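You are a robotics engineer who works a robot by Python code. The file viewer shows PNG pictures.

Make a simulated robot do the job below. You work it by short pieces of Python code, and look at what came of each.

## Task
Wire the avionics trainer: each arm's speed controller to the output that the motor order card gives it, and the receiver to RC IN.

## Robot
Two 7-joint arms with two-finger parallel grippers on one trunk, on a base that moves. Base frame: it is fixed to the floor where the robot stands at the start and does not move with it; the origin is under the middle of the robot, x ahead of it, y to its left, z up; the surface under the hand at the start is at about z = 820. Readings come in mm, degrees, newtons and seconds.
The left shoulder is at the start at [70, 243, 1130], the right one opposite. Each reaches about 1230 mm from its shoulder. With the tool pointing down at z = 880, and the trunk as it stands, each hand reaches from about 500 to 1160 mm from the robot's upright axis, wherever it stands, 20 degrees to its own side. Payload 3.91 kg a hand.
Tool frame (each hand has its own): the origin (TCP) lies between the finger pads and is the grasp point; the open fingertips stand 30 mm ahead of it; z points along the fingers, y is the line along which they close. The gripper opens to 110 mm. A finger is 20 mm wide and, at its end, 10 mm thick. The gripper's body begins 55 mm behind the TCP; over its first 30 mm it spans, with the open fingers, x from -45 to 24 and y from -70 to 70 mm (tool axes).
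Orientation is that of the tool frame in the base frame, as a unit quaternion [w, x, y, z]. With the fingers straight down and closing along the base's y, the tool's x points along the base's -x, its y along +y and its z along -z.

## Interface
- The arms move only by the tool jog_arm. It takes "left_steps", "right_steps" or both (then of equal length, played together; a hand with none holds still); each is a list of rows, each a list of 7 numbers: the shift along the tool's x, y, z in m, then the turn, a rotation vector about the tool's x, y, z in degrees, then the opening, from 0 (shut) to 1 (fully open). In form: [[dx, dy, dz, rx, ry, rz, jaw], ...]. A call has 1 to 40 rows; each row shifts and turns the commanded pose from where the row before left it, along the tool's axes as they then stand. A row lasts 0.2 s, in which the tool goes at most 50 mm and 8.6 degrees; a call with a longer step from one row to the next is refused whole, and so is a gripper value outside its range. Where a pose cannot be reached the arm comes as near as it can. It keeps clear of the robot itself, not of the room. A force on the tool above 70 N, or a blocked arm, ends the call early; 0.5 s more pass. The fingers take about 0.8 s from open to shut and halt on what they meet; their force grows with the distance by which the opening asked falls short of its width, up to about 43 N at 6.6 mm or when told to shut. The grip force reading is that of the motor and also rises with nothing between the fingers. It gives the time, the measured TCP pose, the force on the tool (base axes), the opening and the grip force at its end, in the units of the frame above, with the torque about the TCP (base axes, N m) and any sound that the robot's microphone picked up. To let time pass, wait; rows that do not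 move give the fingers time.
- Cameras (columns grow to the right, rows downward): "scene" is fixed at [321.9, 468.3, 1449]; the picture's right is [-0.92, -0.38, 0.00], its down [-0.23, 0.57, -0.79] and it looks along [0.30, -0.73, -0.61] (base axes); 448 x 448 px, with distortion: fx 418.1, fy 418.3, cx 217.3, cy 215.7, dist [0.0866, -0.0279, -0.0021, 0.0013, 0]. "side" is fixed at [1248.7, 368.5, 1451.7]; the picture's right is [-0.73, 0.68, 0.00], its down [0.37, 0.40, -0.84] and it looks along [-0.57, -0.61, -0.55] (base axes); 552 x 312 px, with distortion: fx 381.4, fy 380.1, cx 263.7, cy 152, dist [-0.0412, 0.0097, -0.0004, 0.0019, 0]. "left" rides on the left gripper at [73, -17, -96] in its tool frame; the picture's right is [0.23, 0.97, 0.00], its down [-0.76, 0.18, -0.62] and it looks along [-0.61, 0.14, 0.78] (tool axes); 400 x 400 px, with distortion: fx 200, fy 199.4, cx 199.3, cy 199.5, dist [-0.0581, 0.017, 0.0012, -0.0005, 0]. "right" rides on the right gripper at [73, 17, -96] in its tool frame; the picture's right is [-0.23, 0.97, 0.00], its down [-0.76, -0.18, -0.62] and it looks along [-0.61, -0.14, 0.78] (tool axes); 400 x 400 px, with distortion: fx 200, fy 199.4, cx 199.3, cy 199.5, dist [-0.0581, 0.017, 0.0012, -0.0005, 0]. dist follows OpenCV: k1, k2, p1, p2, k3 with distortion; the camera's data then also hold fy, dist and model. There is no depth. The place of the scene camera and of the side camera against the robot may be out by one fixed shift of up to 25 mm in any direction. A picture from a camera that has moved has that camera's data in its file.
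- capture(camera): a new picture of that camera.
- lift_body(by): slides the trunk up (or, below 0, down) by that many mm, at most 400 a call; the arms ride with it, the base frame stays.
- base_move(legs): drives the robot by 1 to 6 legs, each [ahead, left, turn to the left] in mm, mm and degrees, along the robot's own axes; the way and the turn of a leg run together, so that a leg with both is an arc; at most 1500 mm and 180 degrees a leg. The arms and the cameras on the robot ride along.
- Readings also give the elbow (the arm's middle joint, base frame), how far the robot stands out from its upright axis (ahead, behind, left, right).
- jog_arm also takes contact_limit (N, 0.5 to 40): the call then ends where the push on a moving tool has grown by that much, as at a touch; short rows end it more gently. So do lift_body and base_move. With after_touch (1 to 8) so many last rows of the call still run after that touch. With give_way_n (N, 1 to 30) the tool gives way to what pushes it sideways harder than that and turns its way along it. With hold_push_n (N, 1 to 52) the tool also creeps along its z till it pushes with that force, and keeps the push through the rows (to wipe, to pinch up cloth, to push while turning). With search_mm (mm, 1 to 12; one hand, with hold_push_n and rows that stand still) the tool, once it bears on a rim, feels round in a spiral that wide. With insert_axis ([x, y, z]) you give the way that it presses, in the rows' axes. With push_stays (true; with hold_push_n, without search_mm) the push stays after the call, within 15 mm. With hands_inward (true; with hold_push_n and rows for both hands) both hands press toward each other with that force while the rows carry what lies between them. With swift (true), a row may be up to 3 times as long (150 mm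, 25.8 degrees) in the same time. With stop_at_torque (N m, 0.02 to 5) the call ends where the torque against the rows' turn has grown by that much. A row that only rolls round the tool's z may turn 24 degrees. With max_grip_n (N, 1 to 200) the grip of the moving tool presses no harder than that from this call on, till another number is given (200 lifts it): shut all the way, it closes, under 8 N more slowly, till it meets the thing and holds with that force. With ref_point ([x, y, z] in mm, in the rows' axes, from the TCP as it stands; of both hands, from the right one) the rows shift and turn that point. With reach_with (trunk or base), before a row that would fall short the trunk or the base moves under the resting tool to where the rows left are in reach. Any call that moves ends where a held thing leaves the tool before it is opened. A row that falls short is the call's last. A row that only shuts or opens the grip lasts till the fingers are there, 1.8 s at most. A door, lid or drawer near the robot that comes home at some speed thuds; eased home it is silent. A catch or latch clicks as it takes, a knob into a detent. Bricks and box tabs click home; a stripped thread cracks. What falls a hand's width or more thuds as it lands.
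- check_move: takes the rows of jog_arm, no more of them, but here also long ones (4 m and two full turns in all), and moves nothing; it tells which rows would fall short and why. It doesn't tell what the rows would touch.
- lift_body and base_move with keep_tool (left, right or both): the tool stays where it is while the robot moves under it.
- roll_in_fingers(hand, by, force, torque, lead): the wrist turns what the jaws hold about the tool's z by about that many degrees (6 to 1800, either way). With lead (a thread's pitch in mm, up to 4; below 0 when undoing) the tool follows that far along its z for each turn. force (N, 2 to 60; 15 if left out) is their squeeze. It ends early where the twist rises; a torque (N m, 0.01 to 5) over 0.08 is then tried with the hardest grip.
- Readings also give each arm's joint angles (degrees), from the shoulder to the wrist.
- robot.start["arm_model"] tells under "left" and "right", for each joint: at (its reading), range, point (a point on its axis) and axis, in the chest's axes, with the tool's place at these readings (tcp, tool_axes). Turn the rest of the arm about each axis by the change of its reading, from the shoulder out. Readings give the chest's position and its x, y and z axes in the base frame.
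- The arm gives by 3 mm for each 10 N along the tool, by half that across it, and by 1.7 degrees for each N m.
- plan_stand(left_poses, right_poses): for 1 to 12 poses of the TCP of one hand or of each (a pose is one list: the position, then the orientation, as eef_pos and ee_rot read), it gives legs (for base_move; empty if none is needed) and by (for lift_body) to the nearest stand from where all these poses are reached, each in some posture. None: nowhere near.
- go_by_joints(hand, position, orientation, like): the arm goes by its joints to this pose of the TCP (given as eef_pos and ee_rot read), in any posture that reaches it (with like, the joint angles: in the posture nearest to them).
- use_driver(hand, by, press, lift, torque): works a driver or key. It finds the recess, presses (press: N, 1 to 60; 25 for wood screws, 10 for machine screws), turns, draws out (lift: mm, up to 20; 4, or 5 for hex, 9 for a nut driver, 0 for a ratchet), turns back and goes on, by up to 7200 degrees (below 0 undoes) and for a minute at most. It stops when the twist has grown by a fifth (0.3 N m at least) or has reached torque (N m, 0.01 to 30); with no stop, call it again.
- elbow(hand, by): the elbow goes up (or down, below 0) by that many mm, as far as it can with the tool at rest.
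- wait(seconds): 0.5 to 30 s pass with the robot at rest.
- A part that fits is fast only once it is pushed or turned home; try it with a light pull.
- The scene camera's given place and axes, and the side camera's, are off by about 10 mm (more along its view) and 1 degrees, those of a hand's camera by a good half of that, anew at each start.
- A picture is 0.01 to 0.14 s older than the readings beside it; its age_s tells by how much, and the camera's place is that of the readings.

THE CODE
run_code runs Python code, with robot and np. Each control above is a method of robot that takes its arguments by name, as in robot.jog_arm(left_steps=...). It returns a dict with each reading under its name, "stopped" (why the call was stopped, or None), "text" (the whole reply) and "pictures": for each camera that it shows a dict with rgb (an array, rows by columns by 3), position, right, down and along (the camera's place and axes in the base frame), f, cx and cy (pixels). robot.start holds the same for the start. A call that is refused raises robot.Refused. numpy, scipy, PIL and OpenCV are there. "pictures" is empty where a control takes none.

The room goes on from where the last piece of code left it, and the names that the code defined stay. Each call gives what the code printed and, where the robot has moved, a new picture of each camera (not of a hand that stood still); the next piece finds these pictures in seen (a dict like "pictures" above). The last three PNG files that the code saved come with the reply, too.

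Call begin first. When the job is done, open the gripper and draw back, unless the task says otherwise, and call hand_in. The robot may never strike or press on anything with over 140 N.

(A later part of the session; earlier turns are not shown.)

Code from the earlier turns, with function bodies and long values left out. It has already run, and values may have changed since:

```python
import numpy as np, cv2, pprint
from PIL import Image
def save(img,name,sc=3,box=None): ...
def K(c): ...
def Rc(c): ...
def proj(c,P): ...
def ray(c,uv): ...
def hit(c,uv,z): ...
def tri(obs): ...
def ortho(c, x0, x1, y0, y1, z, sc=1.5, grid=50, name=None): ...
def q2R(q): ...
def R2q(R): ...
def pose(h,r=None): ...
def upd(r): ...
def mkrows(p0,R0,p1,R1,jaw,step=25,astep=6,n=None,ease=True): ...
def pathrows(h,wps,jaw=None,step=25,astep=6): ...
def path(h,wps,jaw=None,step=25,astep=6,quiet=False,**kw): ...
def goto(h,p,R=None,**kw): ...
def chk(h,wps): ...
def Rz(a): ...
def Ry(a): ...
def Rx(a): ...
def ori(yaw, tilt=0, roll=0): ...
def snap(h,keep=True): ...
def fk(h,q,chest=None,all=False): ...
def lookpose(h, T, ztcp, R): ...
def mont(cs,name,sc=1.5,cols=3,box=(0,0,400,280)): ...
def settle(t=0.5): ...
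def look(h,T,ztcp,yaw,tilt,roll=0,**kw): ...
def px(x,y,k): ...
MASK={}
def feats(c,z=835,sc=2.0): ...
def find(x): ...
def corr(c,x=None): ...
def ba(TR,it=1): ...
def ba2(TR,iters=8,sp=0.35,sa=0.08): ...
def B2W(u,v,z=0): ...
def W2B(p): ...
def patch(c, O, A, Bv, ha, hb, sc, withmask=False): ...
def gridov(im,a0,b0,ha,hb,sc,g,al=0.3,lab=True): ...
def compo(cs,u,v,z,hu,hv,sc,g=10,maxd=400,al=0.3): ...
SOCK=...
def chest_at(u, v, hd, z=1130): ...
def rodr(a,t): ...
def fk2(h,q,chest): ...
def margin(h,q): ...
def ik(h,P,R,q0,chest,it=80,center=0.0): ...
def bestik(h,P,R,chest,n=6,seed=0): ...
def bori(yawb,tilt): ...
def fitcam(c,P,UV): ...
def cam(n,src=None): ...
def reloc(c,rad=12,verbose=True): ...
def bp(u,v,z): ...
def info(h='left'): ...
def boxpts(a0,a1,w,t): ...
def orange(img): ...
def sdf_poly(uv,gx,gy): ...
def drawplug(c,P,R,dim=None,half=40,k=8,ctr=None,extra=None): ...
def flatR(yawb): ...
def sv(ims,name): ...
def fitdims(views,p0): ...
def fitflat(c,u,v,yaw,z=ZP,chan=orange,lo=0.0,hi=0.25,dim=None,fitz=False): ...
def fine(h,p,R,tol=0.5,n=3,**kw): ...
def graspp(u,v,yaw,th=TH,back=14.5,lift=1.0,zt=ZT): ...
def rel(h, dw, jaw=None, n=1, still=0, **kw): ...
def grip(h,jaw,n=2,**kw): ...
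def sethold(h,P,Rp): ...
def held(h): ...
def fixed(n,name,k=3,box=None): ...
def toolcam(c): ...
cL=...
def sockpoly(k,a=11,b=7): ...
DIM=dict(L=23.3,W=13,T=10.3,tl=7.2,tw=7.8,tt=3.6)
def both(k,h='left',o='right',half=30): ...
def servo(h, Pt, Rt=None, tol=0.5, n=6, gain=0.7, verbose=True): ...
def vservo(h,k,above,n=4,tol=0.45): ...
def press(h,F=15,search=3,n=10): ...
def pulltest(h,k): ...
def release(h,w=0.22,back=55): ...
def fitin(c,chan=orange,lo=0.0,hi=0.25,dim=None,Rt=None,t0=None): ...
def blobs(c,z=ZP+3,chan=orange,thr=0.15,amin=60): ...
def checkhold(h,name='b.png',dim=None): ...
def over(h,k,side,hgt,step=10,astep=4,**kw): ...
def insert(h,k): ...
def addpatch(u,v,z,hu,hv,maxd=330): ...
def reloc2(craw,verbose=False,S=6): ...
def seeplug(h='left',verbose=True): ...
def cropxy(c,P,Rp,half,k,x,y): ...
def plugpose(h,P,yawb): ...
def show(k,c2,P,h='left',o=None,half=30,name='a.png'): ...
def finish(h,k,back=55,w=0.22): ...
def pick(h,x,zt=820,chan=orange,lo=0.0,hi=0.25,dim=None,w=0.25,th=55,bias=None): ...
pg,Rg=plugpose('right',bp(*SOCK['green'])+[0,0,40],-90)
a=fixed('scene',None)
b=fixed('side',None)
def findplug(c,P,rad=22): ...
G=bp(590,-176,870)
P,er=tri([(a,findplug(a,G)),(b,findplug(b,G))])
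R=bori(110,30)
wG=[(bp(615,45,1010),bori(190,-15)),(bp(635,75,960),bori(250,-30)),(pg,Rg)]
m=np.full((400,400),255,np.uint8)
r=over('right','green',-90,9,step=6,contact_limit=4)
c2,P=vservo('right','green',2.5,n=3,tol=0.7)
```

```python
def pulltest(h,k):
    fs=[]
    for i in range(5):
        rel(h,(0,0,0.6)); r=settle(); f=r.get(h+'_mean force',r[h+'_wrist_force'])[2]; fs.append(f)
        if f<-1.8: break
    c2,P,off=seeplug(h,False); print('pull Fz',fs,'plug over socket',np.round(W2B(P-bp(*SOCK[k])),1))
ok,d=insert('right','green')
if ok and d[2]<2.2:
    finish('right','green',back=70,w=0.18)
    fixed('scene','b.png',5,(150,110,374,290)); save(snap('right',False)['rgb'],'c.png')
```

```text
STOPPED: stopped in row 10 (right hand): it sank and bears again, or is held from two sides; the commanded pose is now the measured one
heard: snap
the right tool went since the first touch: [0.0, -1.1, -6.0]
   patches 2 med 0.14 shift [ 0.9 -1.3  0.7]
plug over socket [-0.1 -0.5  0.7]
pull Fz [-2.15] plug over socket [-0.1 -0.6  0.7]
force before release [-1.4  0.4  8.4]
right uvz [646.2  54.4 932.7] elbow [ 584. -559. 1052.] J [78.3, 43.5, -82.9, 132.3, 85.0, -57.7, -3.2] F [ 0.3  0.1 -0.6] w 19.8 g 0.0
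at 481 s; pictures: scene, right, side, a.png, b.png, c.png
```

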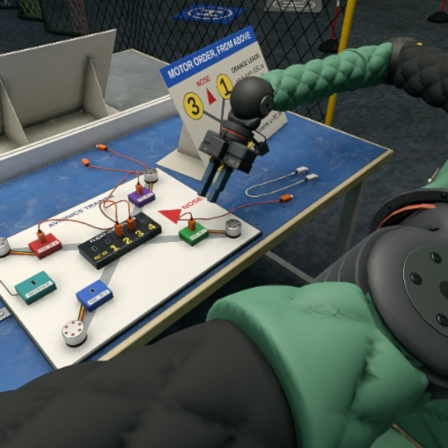

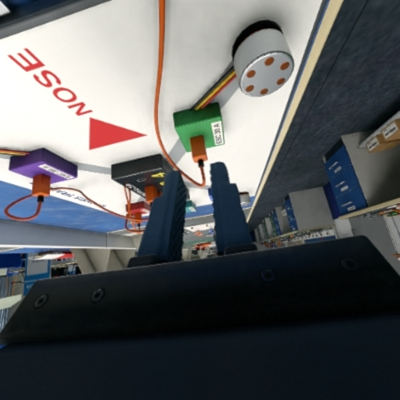

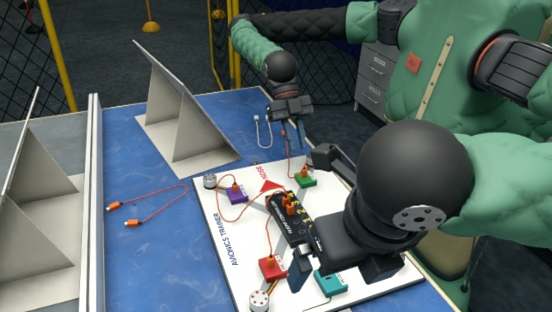

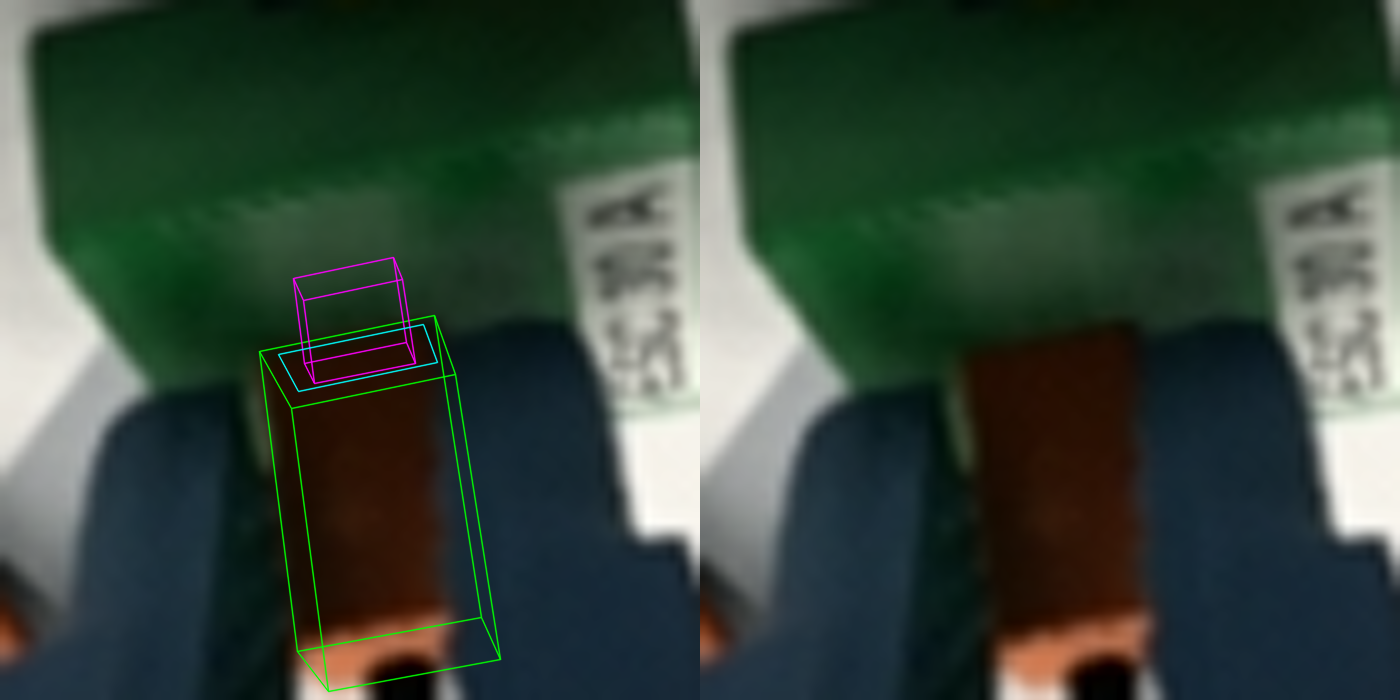

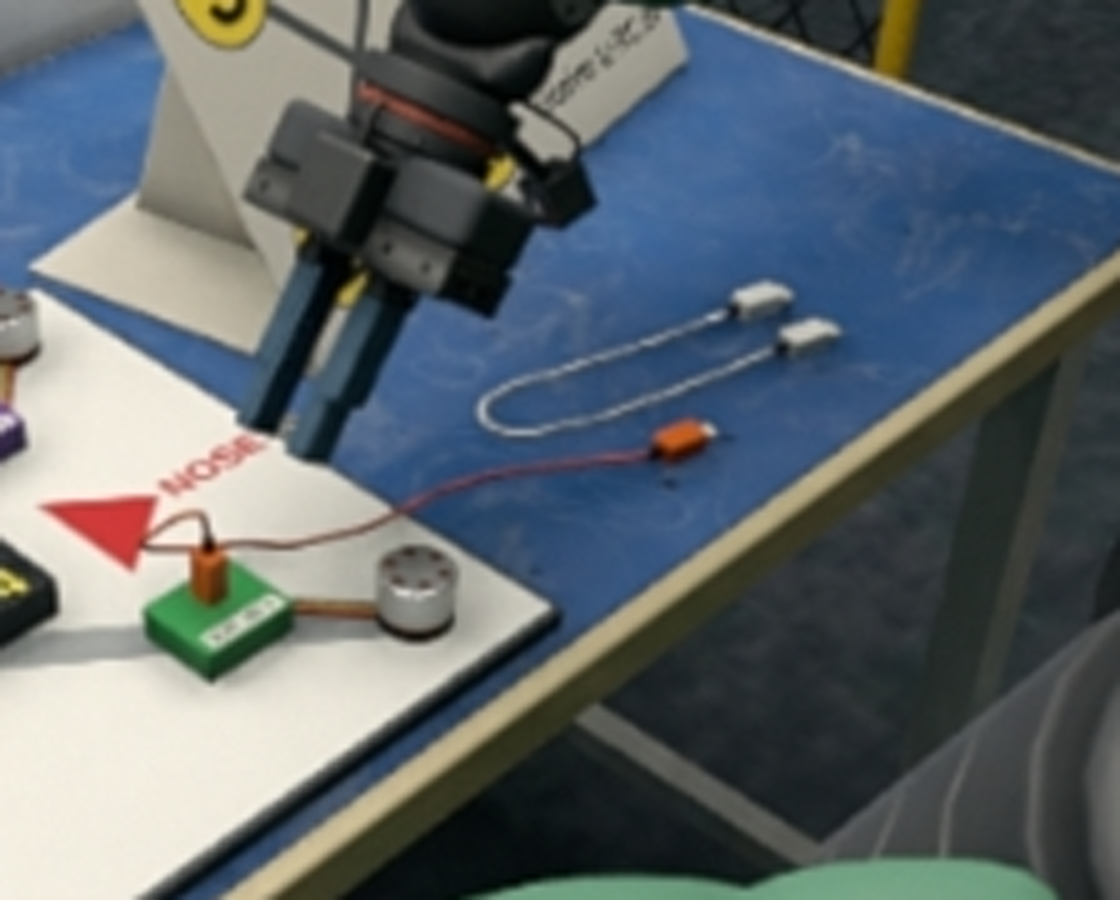

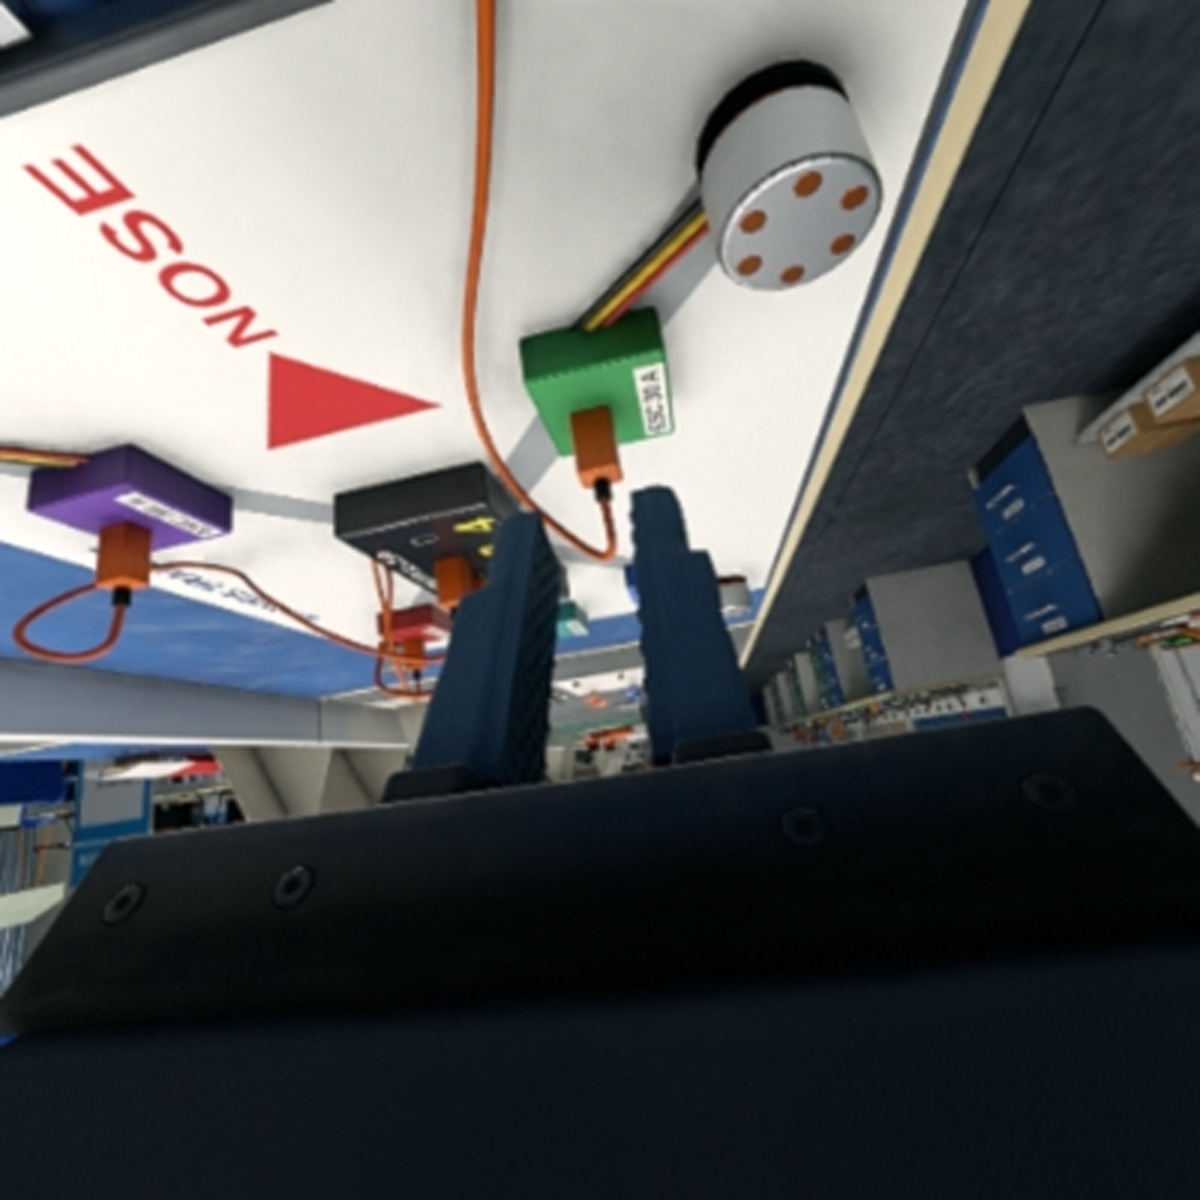

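```python
path('right',[(bp(630,20,1020),bori(260,-25)),(bp(560,-300,1120),bori(220,0)),(bp(480,-620,1150),bori(190,0))],quiet=True); info('right')
a=fixed('scene',None); print(W2B(hit(a,(150+680/5,110+440/5),826)),W2B(hit(a,(150+710/5,110+429/5),826)))
p,R=graspp(597,-165,-100,lift=70)
wps=[(bp(680,300,1060),bori(-90,20)),(bp(620,0,1000),bori(-100,40)),(p,R)]
r=chk('left',wps+[(p-[0,0,70],R)])
if 'every row' in r['text']:
    path('left',wps,jaw=0.3,quiet=True); settle(); info()
    c=corr(snap('left',False)); print(blobs(c)); save(c['rgb'],'a.png',4,(80,60,320,260))
```

```text
right uvz [ 477.4 -618.3 1148.9] elbow [  28. -735. 1141.] J [92.5, 109.4, -65.0, 125.3, 105.8, -111.8, 8.8] F [-0.  -0.2  0.3] w 19.8 g 0.0
[ 590.27856901 -137.68286211  826.        ] [ 585.62409787 -154.97160858  826.        ]
every row is in reach
left uvz [ 603.8 -132.9  914.4] elbow [ 664.  508. 1148.] J [93.2, 29.6, -106.7, 127.9, -94.2, 21.2, -3.6] F [-0.6 -0.1  0.1] w 32.5 g 0.1
[([516.1, -230.5], np.float64(90.2), 1457), ([593.8, -139.4], np.float64(77.1), 318)]
at 495 s; pictures: scene, right, left, side, a.png
```

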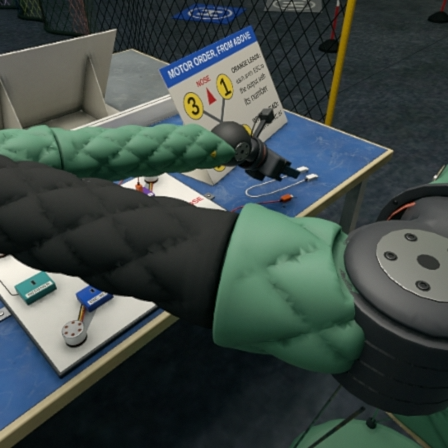

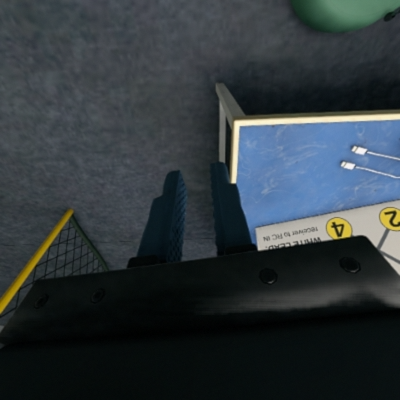

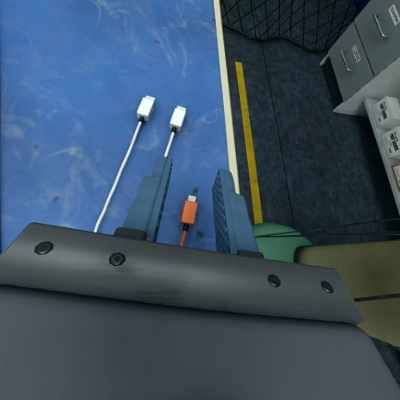

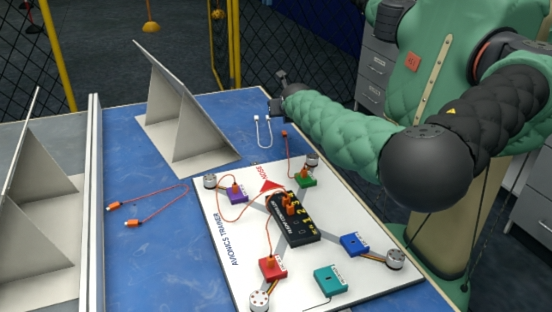

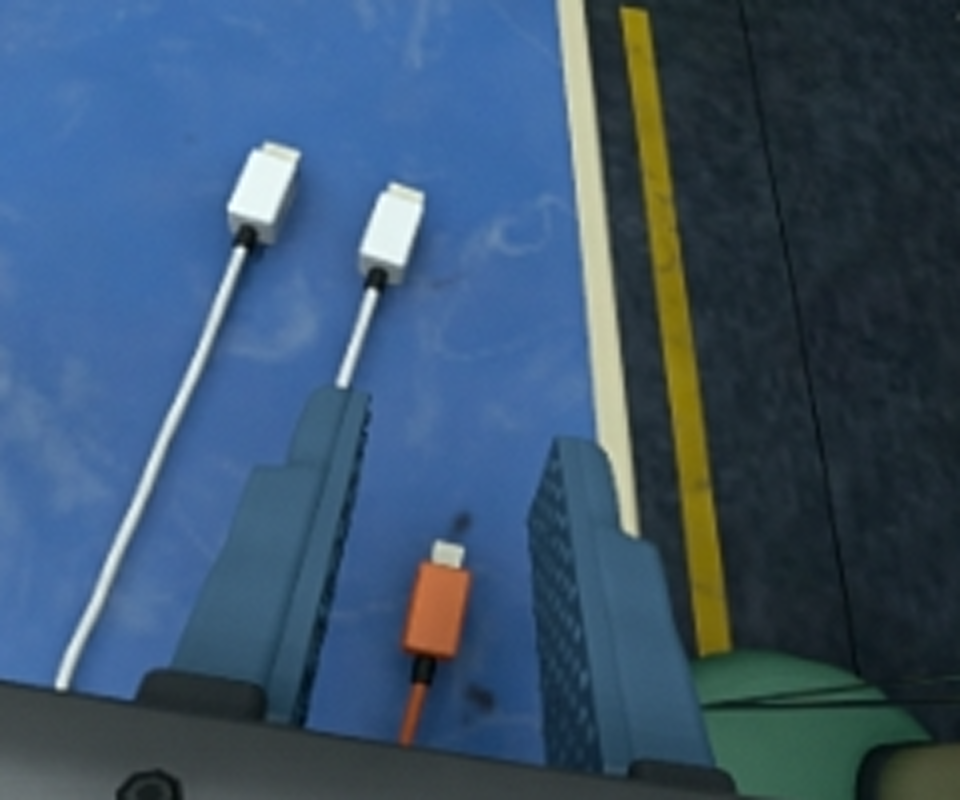

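```python
x=fitflat(c,591,-151,-103); print(x)
p,R=graspp(*x,lift=45); goto('left',p,R,quiet=True,step=10,jaw=0.25)
c5b=pick('left',x)
fixed('side','b.png',5,(200,90,450,260));
```

```text
[ 590.7868824  -151.5365879  -102.02754544]
fit [ 590.4 -152.9 -101.6]
to go [  0.7  -3.6 -13.7]
STOPPED: stopped in row 12 (left hand): the force on the tool changed by as much as was asked; the commanded pose now lies on the row's line, as far along as the tool got
corner z 820.6
left uvz [ 599.5 -121.9  845.1] elbow [ 665.  514. 1100.] J [88.4, 30.3, -109.6, 126.7, -97.3, 19.3, -8.0] F [ 0.1 -0.1  0. ] w 12.9 g 42.9
in hand [ 0.8 -0.1]
at 506 s; pictures: scene, left, side, a.png, b.png
```

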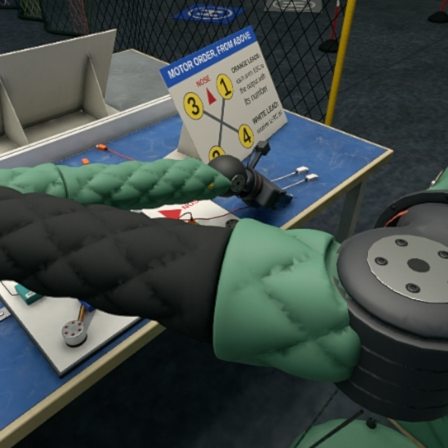

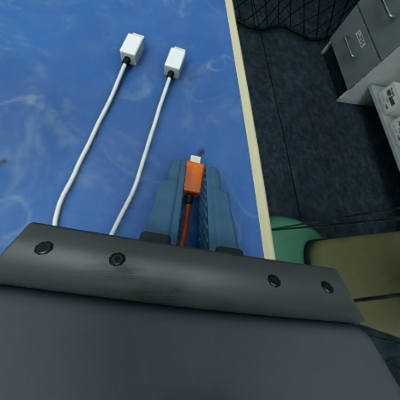

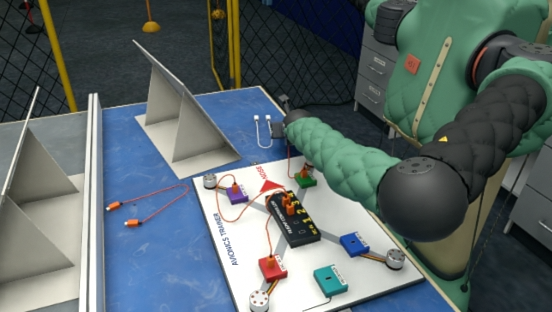

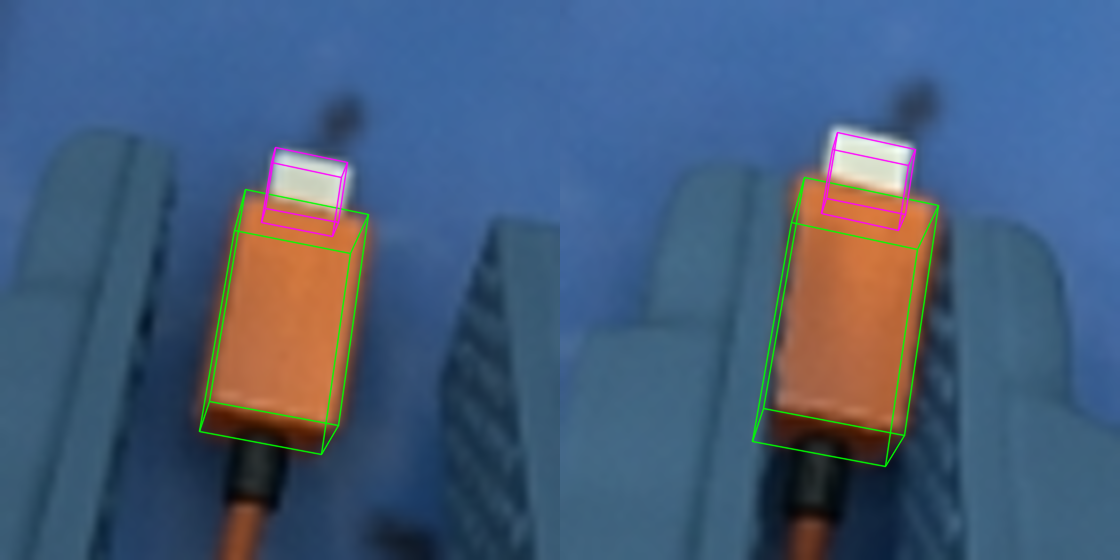

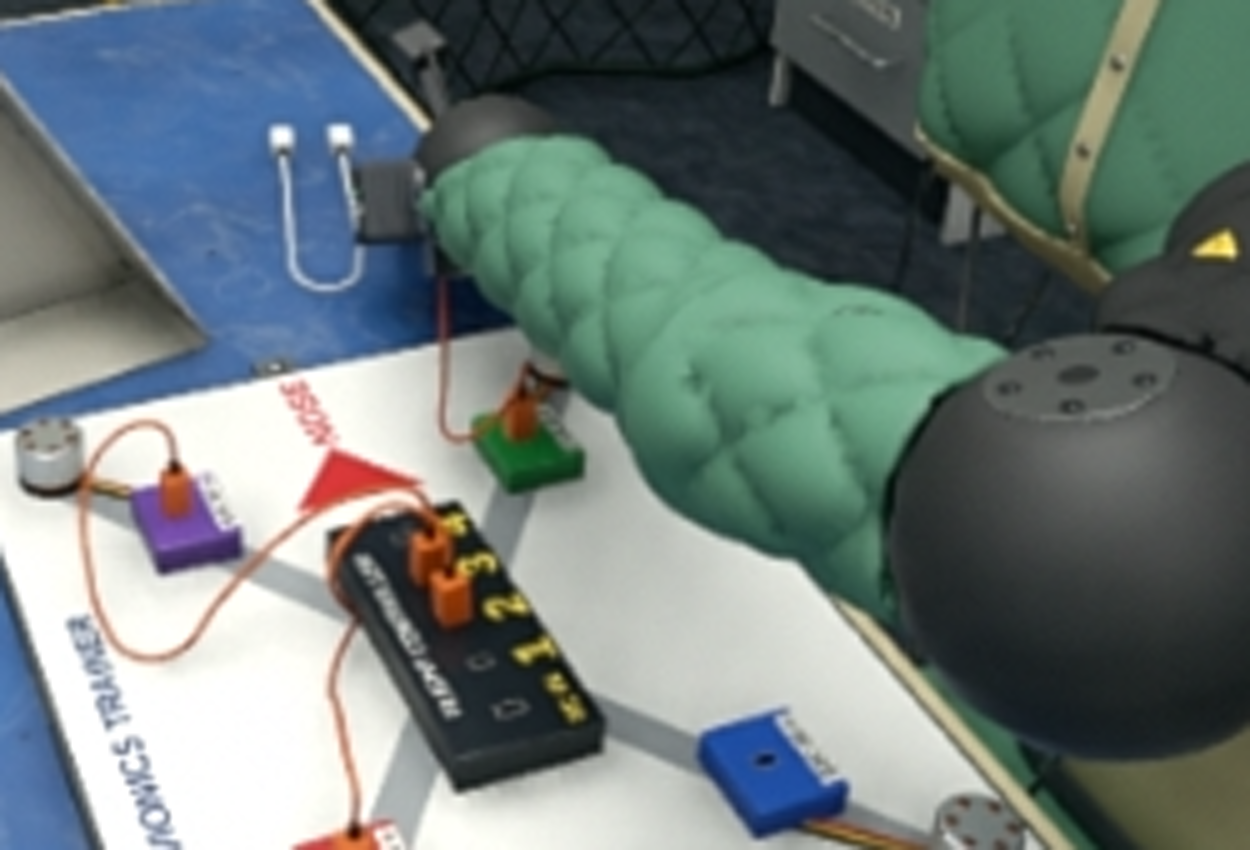

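```python
p1,R1=plugpose('left',bp(*SOCK['1'])+[0,0,DIM['tl']+40],90)
p,R=pose('left')
wA=[(p+B2W(5,25,60),bori(-100,50)),(bp(640,-10,1000),bori(-70,20)),(bp(690,90,1070),bori(-20,-5)),(bp(670,200,1080),bori(30,-20)),(bp(620,290,1010),bori(75,-30)),(bp(600,340,940),R1)]
wB=[(bp(670,310,925),R1),(p1,R1)]
r=chk('left',wA+wB+[(p1-[0,0,45],R1)])
if 'every row' in r['text']:
    path('left',wA,step=7,astep=4,quiet=True); settle(); info()
    fixed('scene','a.png',5,(50,130,274,310))
    path('left',wB,step=6,astep=4,quiet=True); settle(); info()
    fixed('scene','b.png',5,(50,130,274,310)); save(snap('left',False)['rgb'],'c.png')
```

```text
every row is in reach
left uvz [599.7 339.5 944.6] elbow [ 251.  808. 1144.] J [121.5, 85.4, -125.9, 136.6, -67.0, 59.2, 132.8] F [-0.4  0.1 -0.8] w 12.9 g 42.7
left uvz [733.9 286.2 933.5] elbow [ 399.  762. 1203.] J [113.3, 67.6, -121.4, 122.5, -60.7, 50.7, 129.8] F [-0.9  0.1 -0.2] w 12.9 g 42.7
at 534 s; pictures: scene, left, side, a.png, b.png, c.png
```

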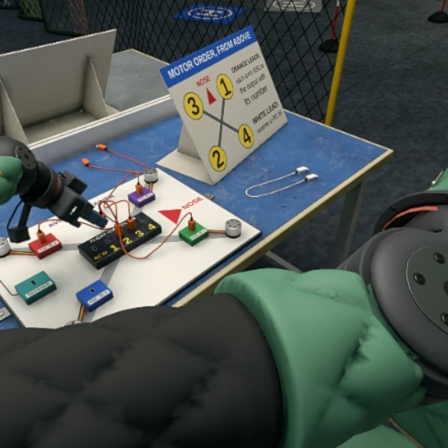

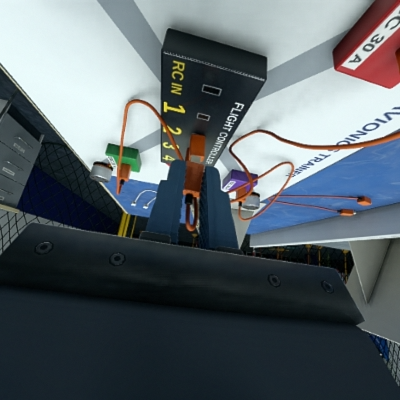

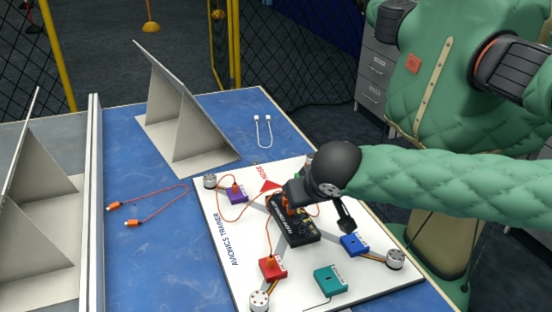

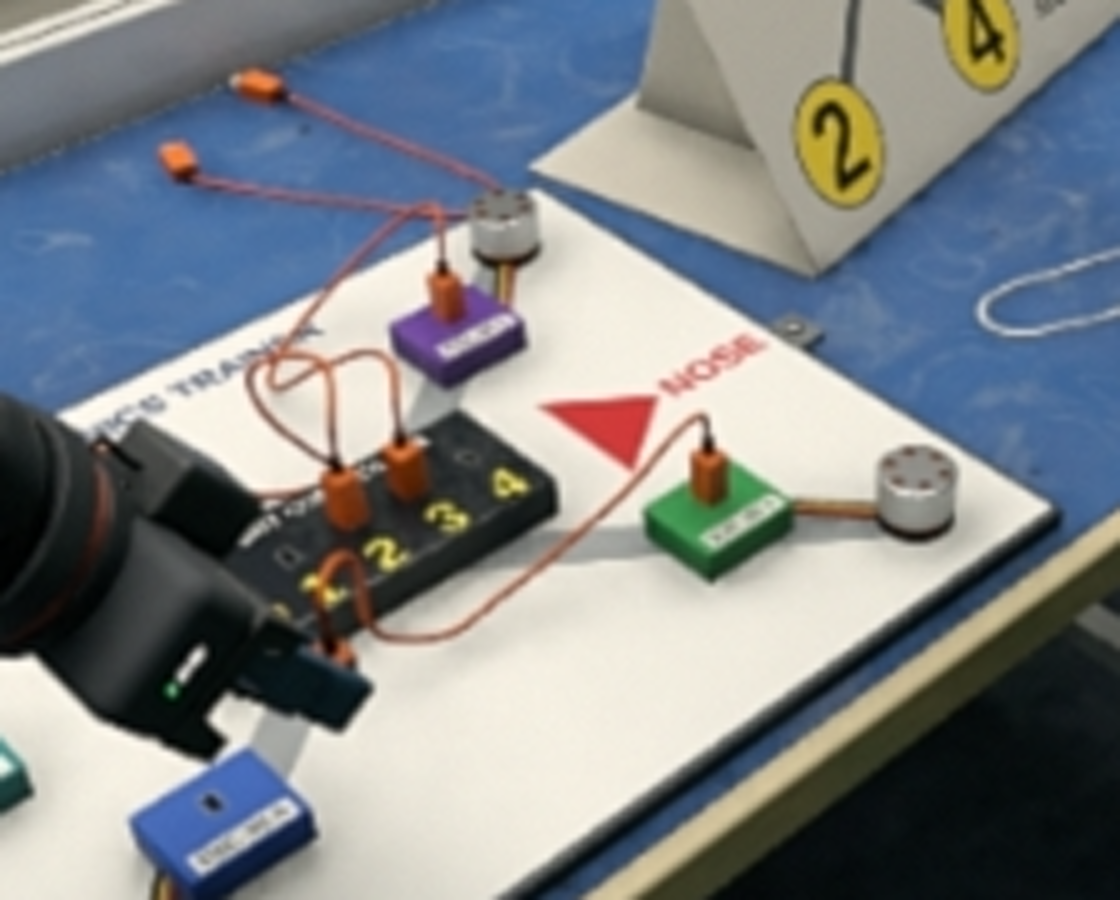

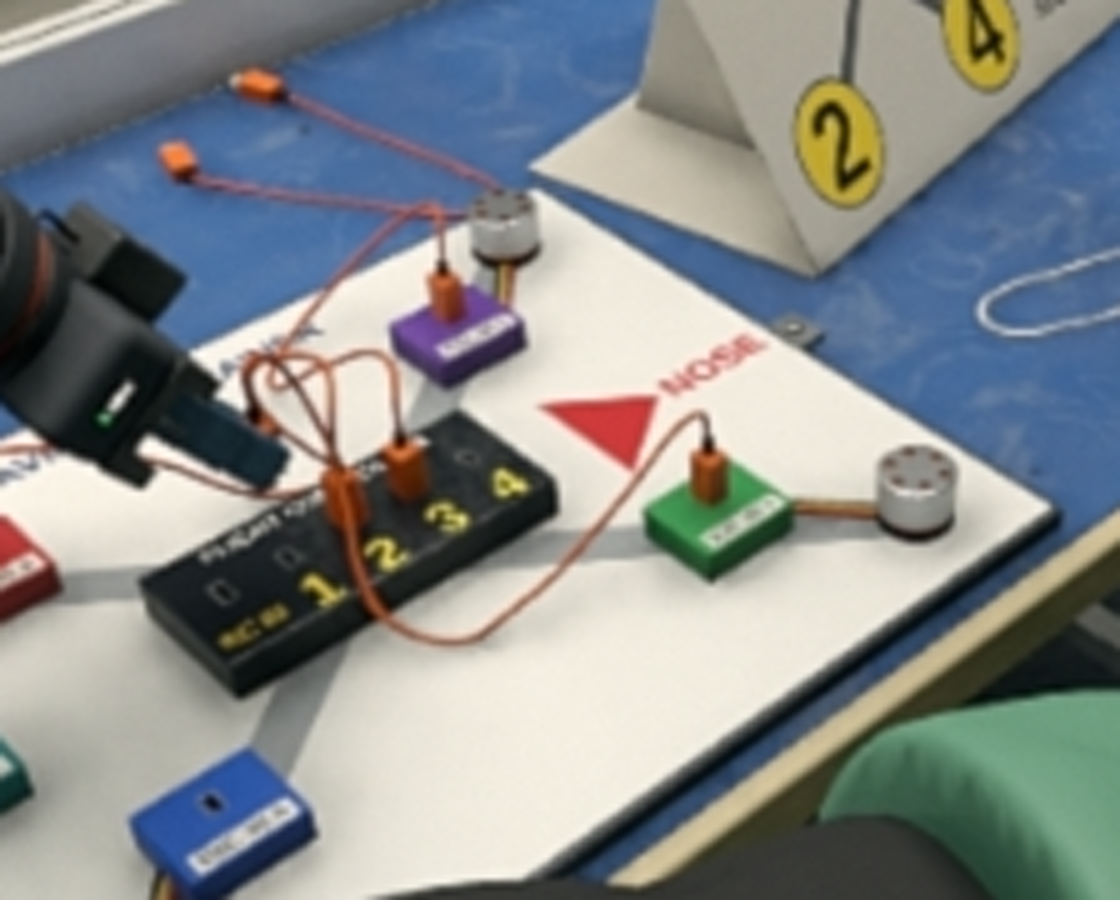

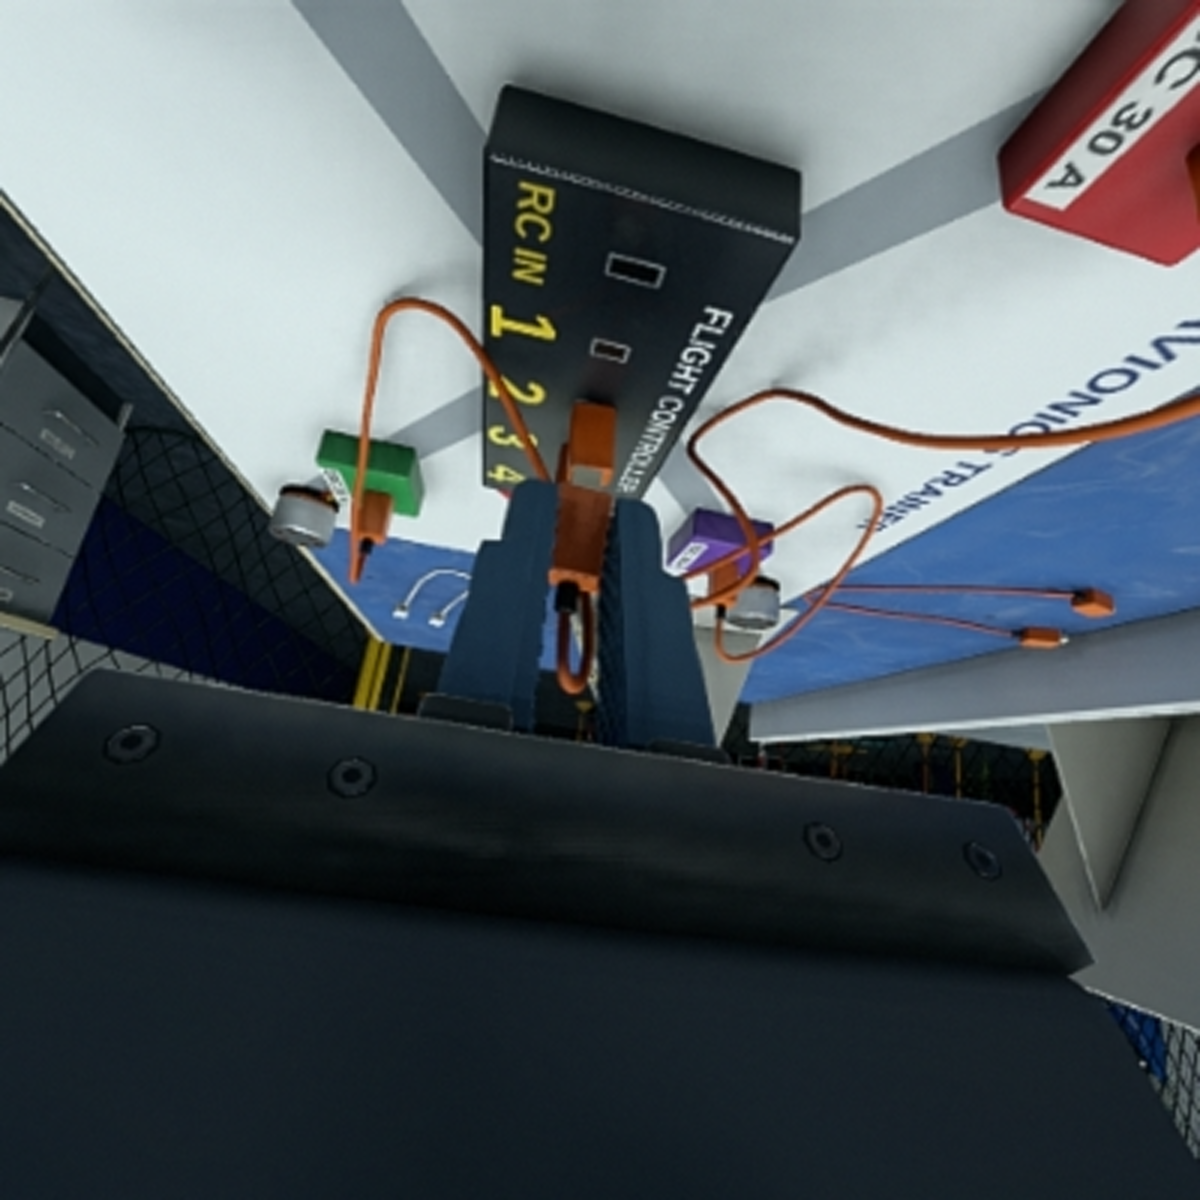

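```python
r=over('left','1',90,8,step=6,contact_limit=4); info()
c2,P=vservo('left','1',2.5,n=3,tol=0.7); show('1',c2,P,half=40)
```

```text
left uvz [735.  287.1 905.8] elbow [ 409.  759. 1197.] J [111.5, 66.8, -123.0, 121.8, -61.6, 48.5, 128.1] F [-1.2  0.7  0.6] w 12.9 g 43.1
   patches 5 med 0.09 shift [-0.1  1.2 -0.3]
  seen off [0.5 0.1 8.5] read off [0.6 1.2 7.8]
   patches 4 med 0.09 shift [0.3 0.5 0.5]
  seen off [-0.3  0.  -0.6] read off [-0.4 -0.3 -1. ]
at 537 s; pictures: scene, left, side, a.png
```

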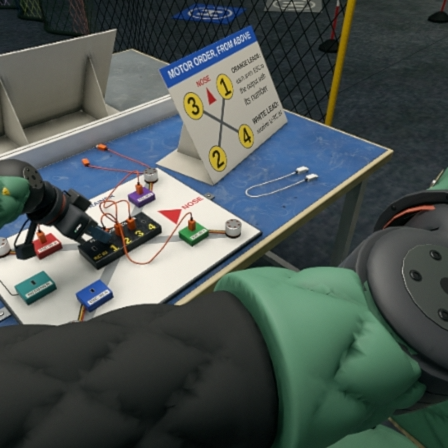

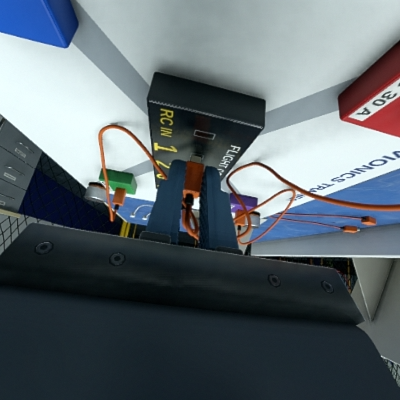

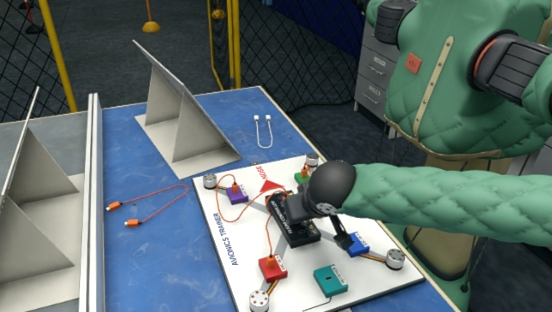

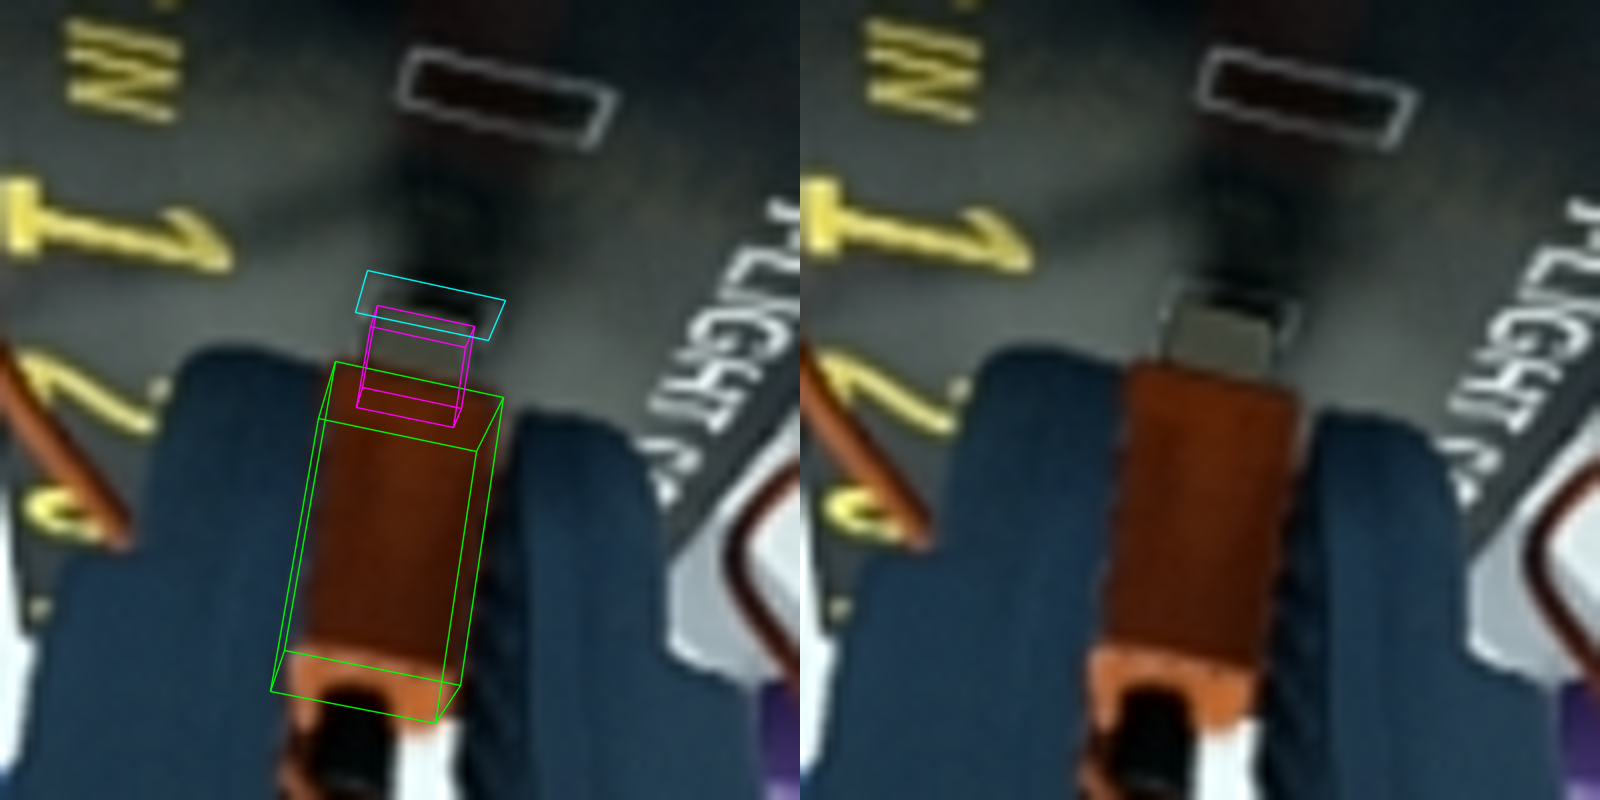

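```python
cN=snap('left',False)
def crop(c,k=14): return cv2.resize(np.clip((c['rgb'][148:218,172:216]/255.)**0.6*255,0,255).astype(np.uint8),None,fx=k,fy=k,interpolation=cv2.INTER_CUBIC)
ims=[crop(cL),crop(cN),crop(c5b)]
im=np.hstack(ims)
for y in range(0,im.shape[0],70): cv2.line(im,(0,y),(im.shape[1],y),(0,255,0),1)
Image.fromarray(im).save('a.png')
```

```text
at 537 s; pictures: a.png
```

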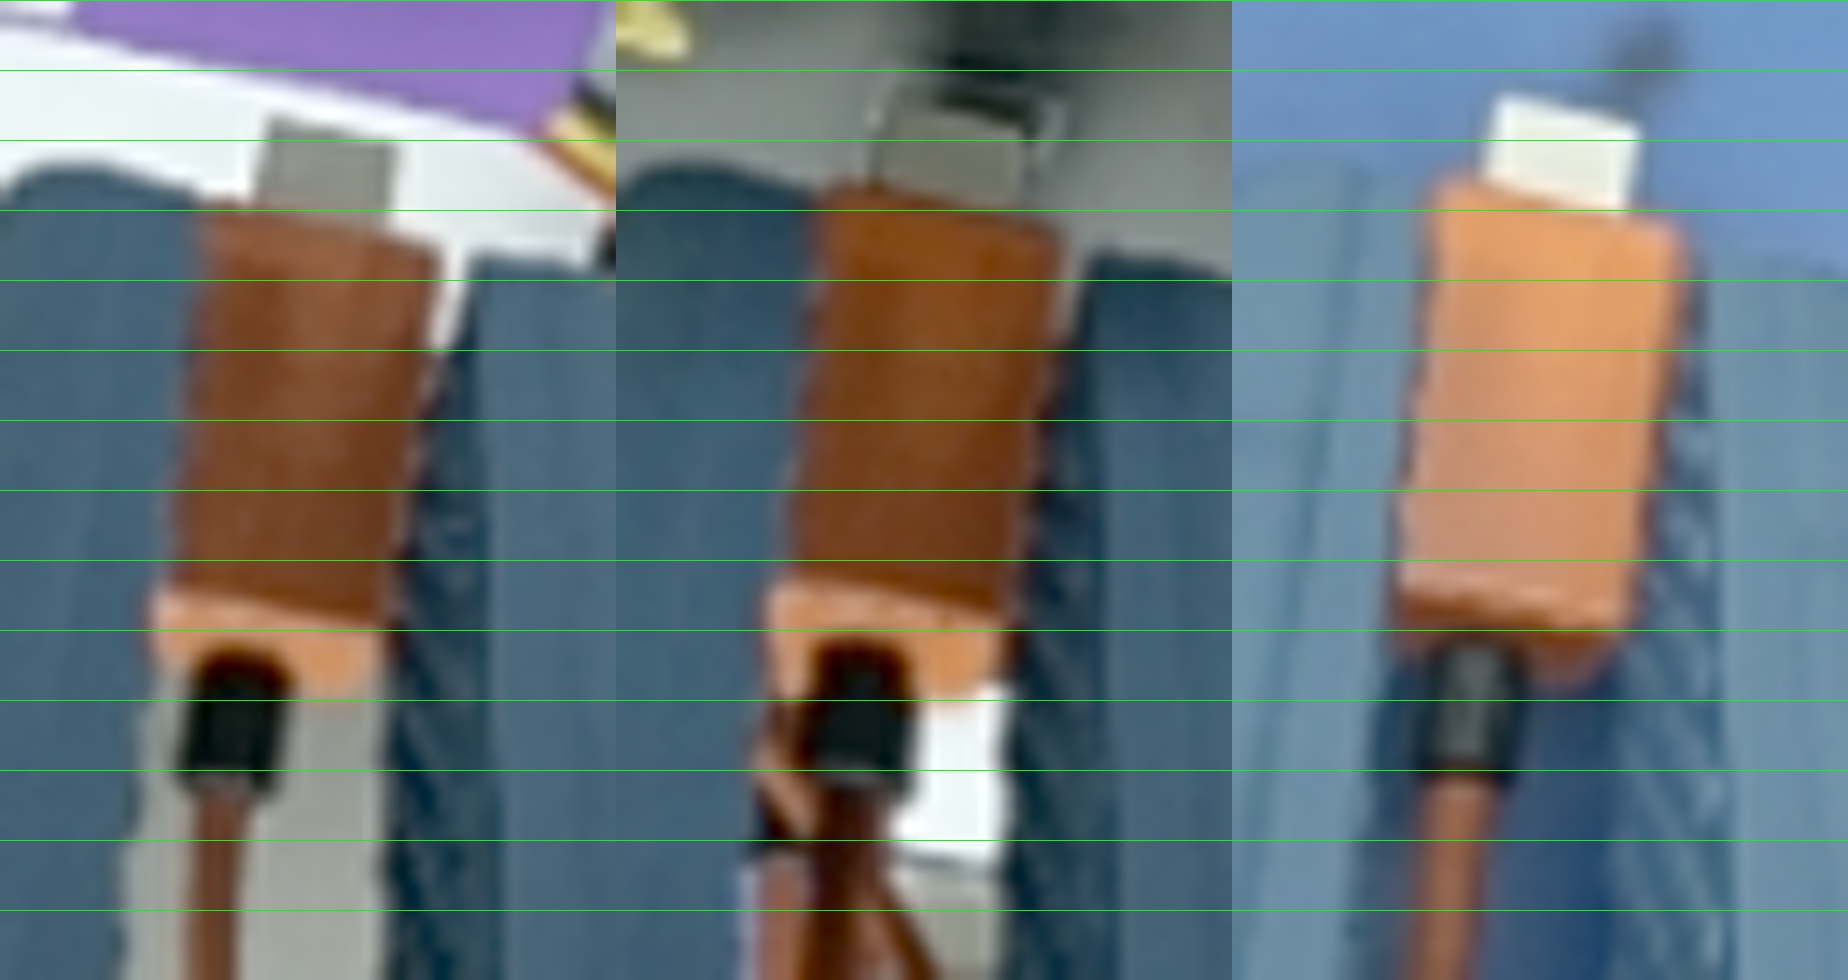

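```python
ok,d=insert('left','1')
if ok and d[2]<2.0:
    finish('left','1',back=70,w=0.19)
    fixed('scene','b.png',5,(50,130,274,310)); save(snap('left',False)['rgb'],'c.png')
```

```text
STOPPED: stopped in row 10 (left hand): it sank and bears again, or is held from two sides; the commanded pose is now the measured one
heard: snap
the left tool went since the first touch: [0.9, 0.2, -5.7]
   patches 4 med 0.18 shift [ 0.1  0.5 -0.1]
plug over socket [ 0.4 -1.2  0.1]
pull Fz [0.59, -3.04] plug over socket [ 0.4 -0.8  0.3]
force before release [-3.   1.9 10.2]
left uvz [734.2 323.8 935.8] elbow [ 369.  775. 1185.] J [112.0, 71.4, -119.7, 120.7, -58.5, 54.3, 124.8] F [ 0.2  0.2 -1.5] w 20.8 g 0.1
at 549 s; pictures: scene, left, side, a.png, b.png, c.png
```

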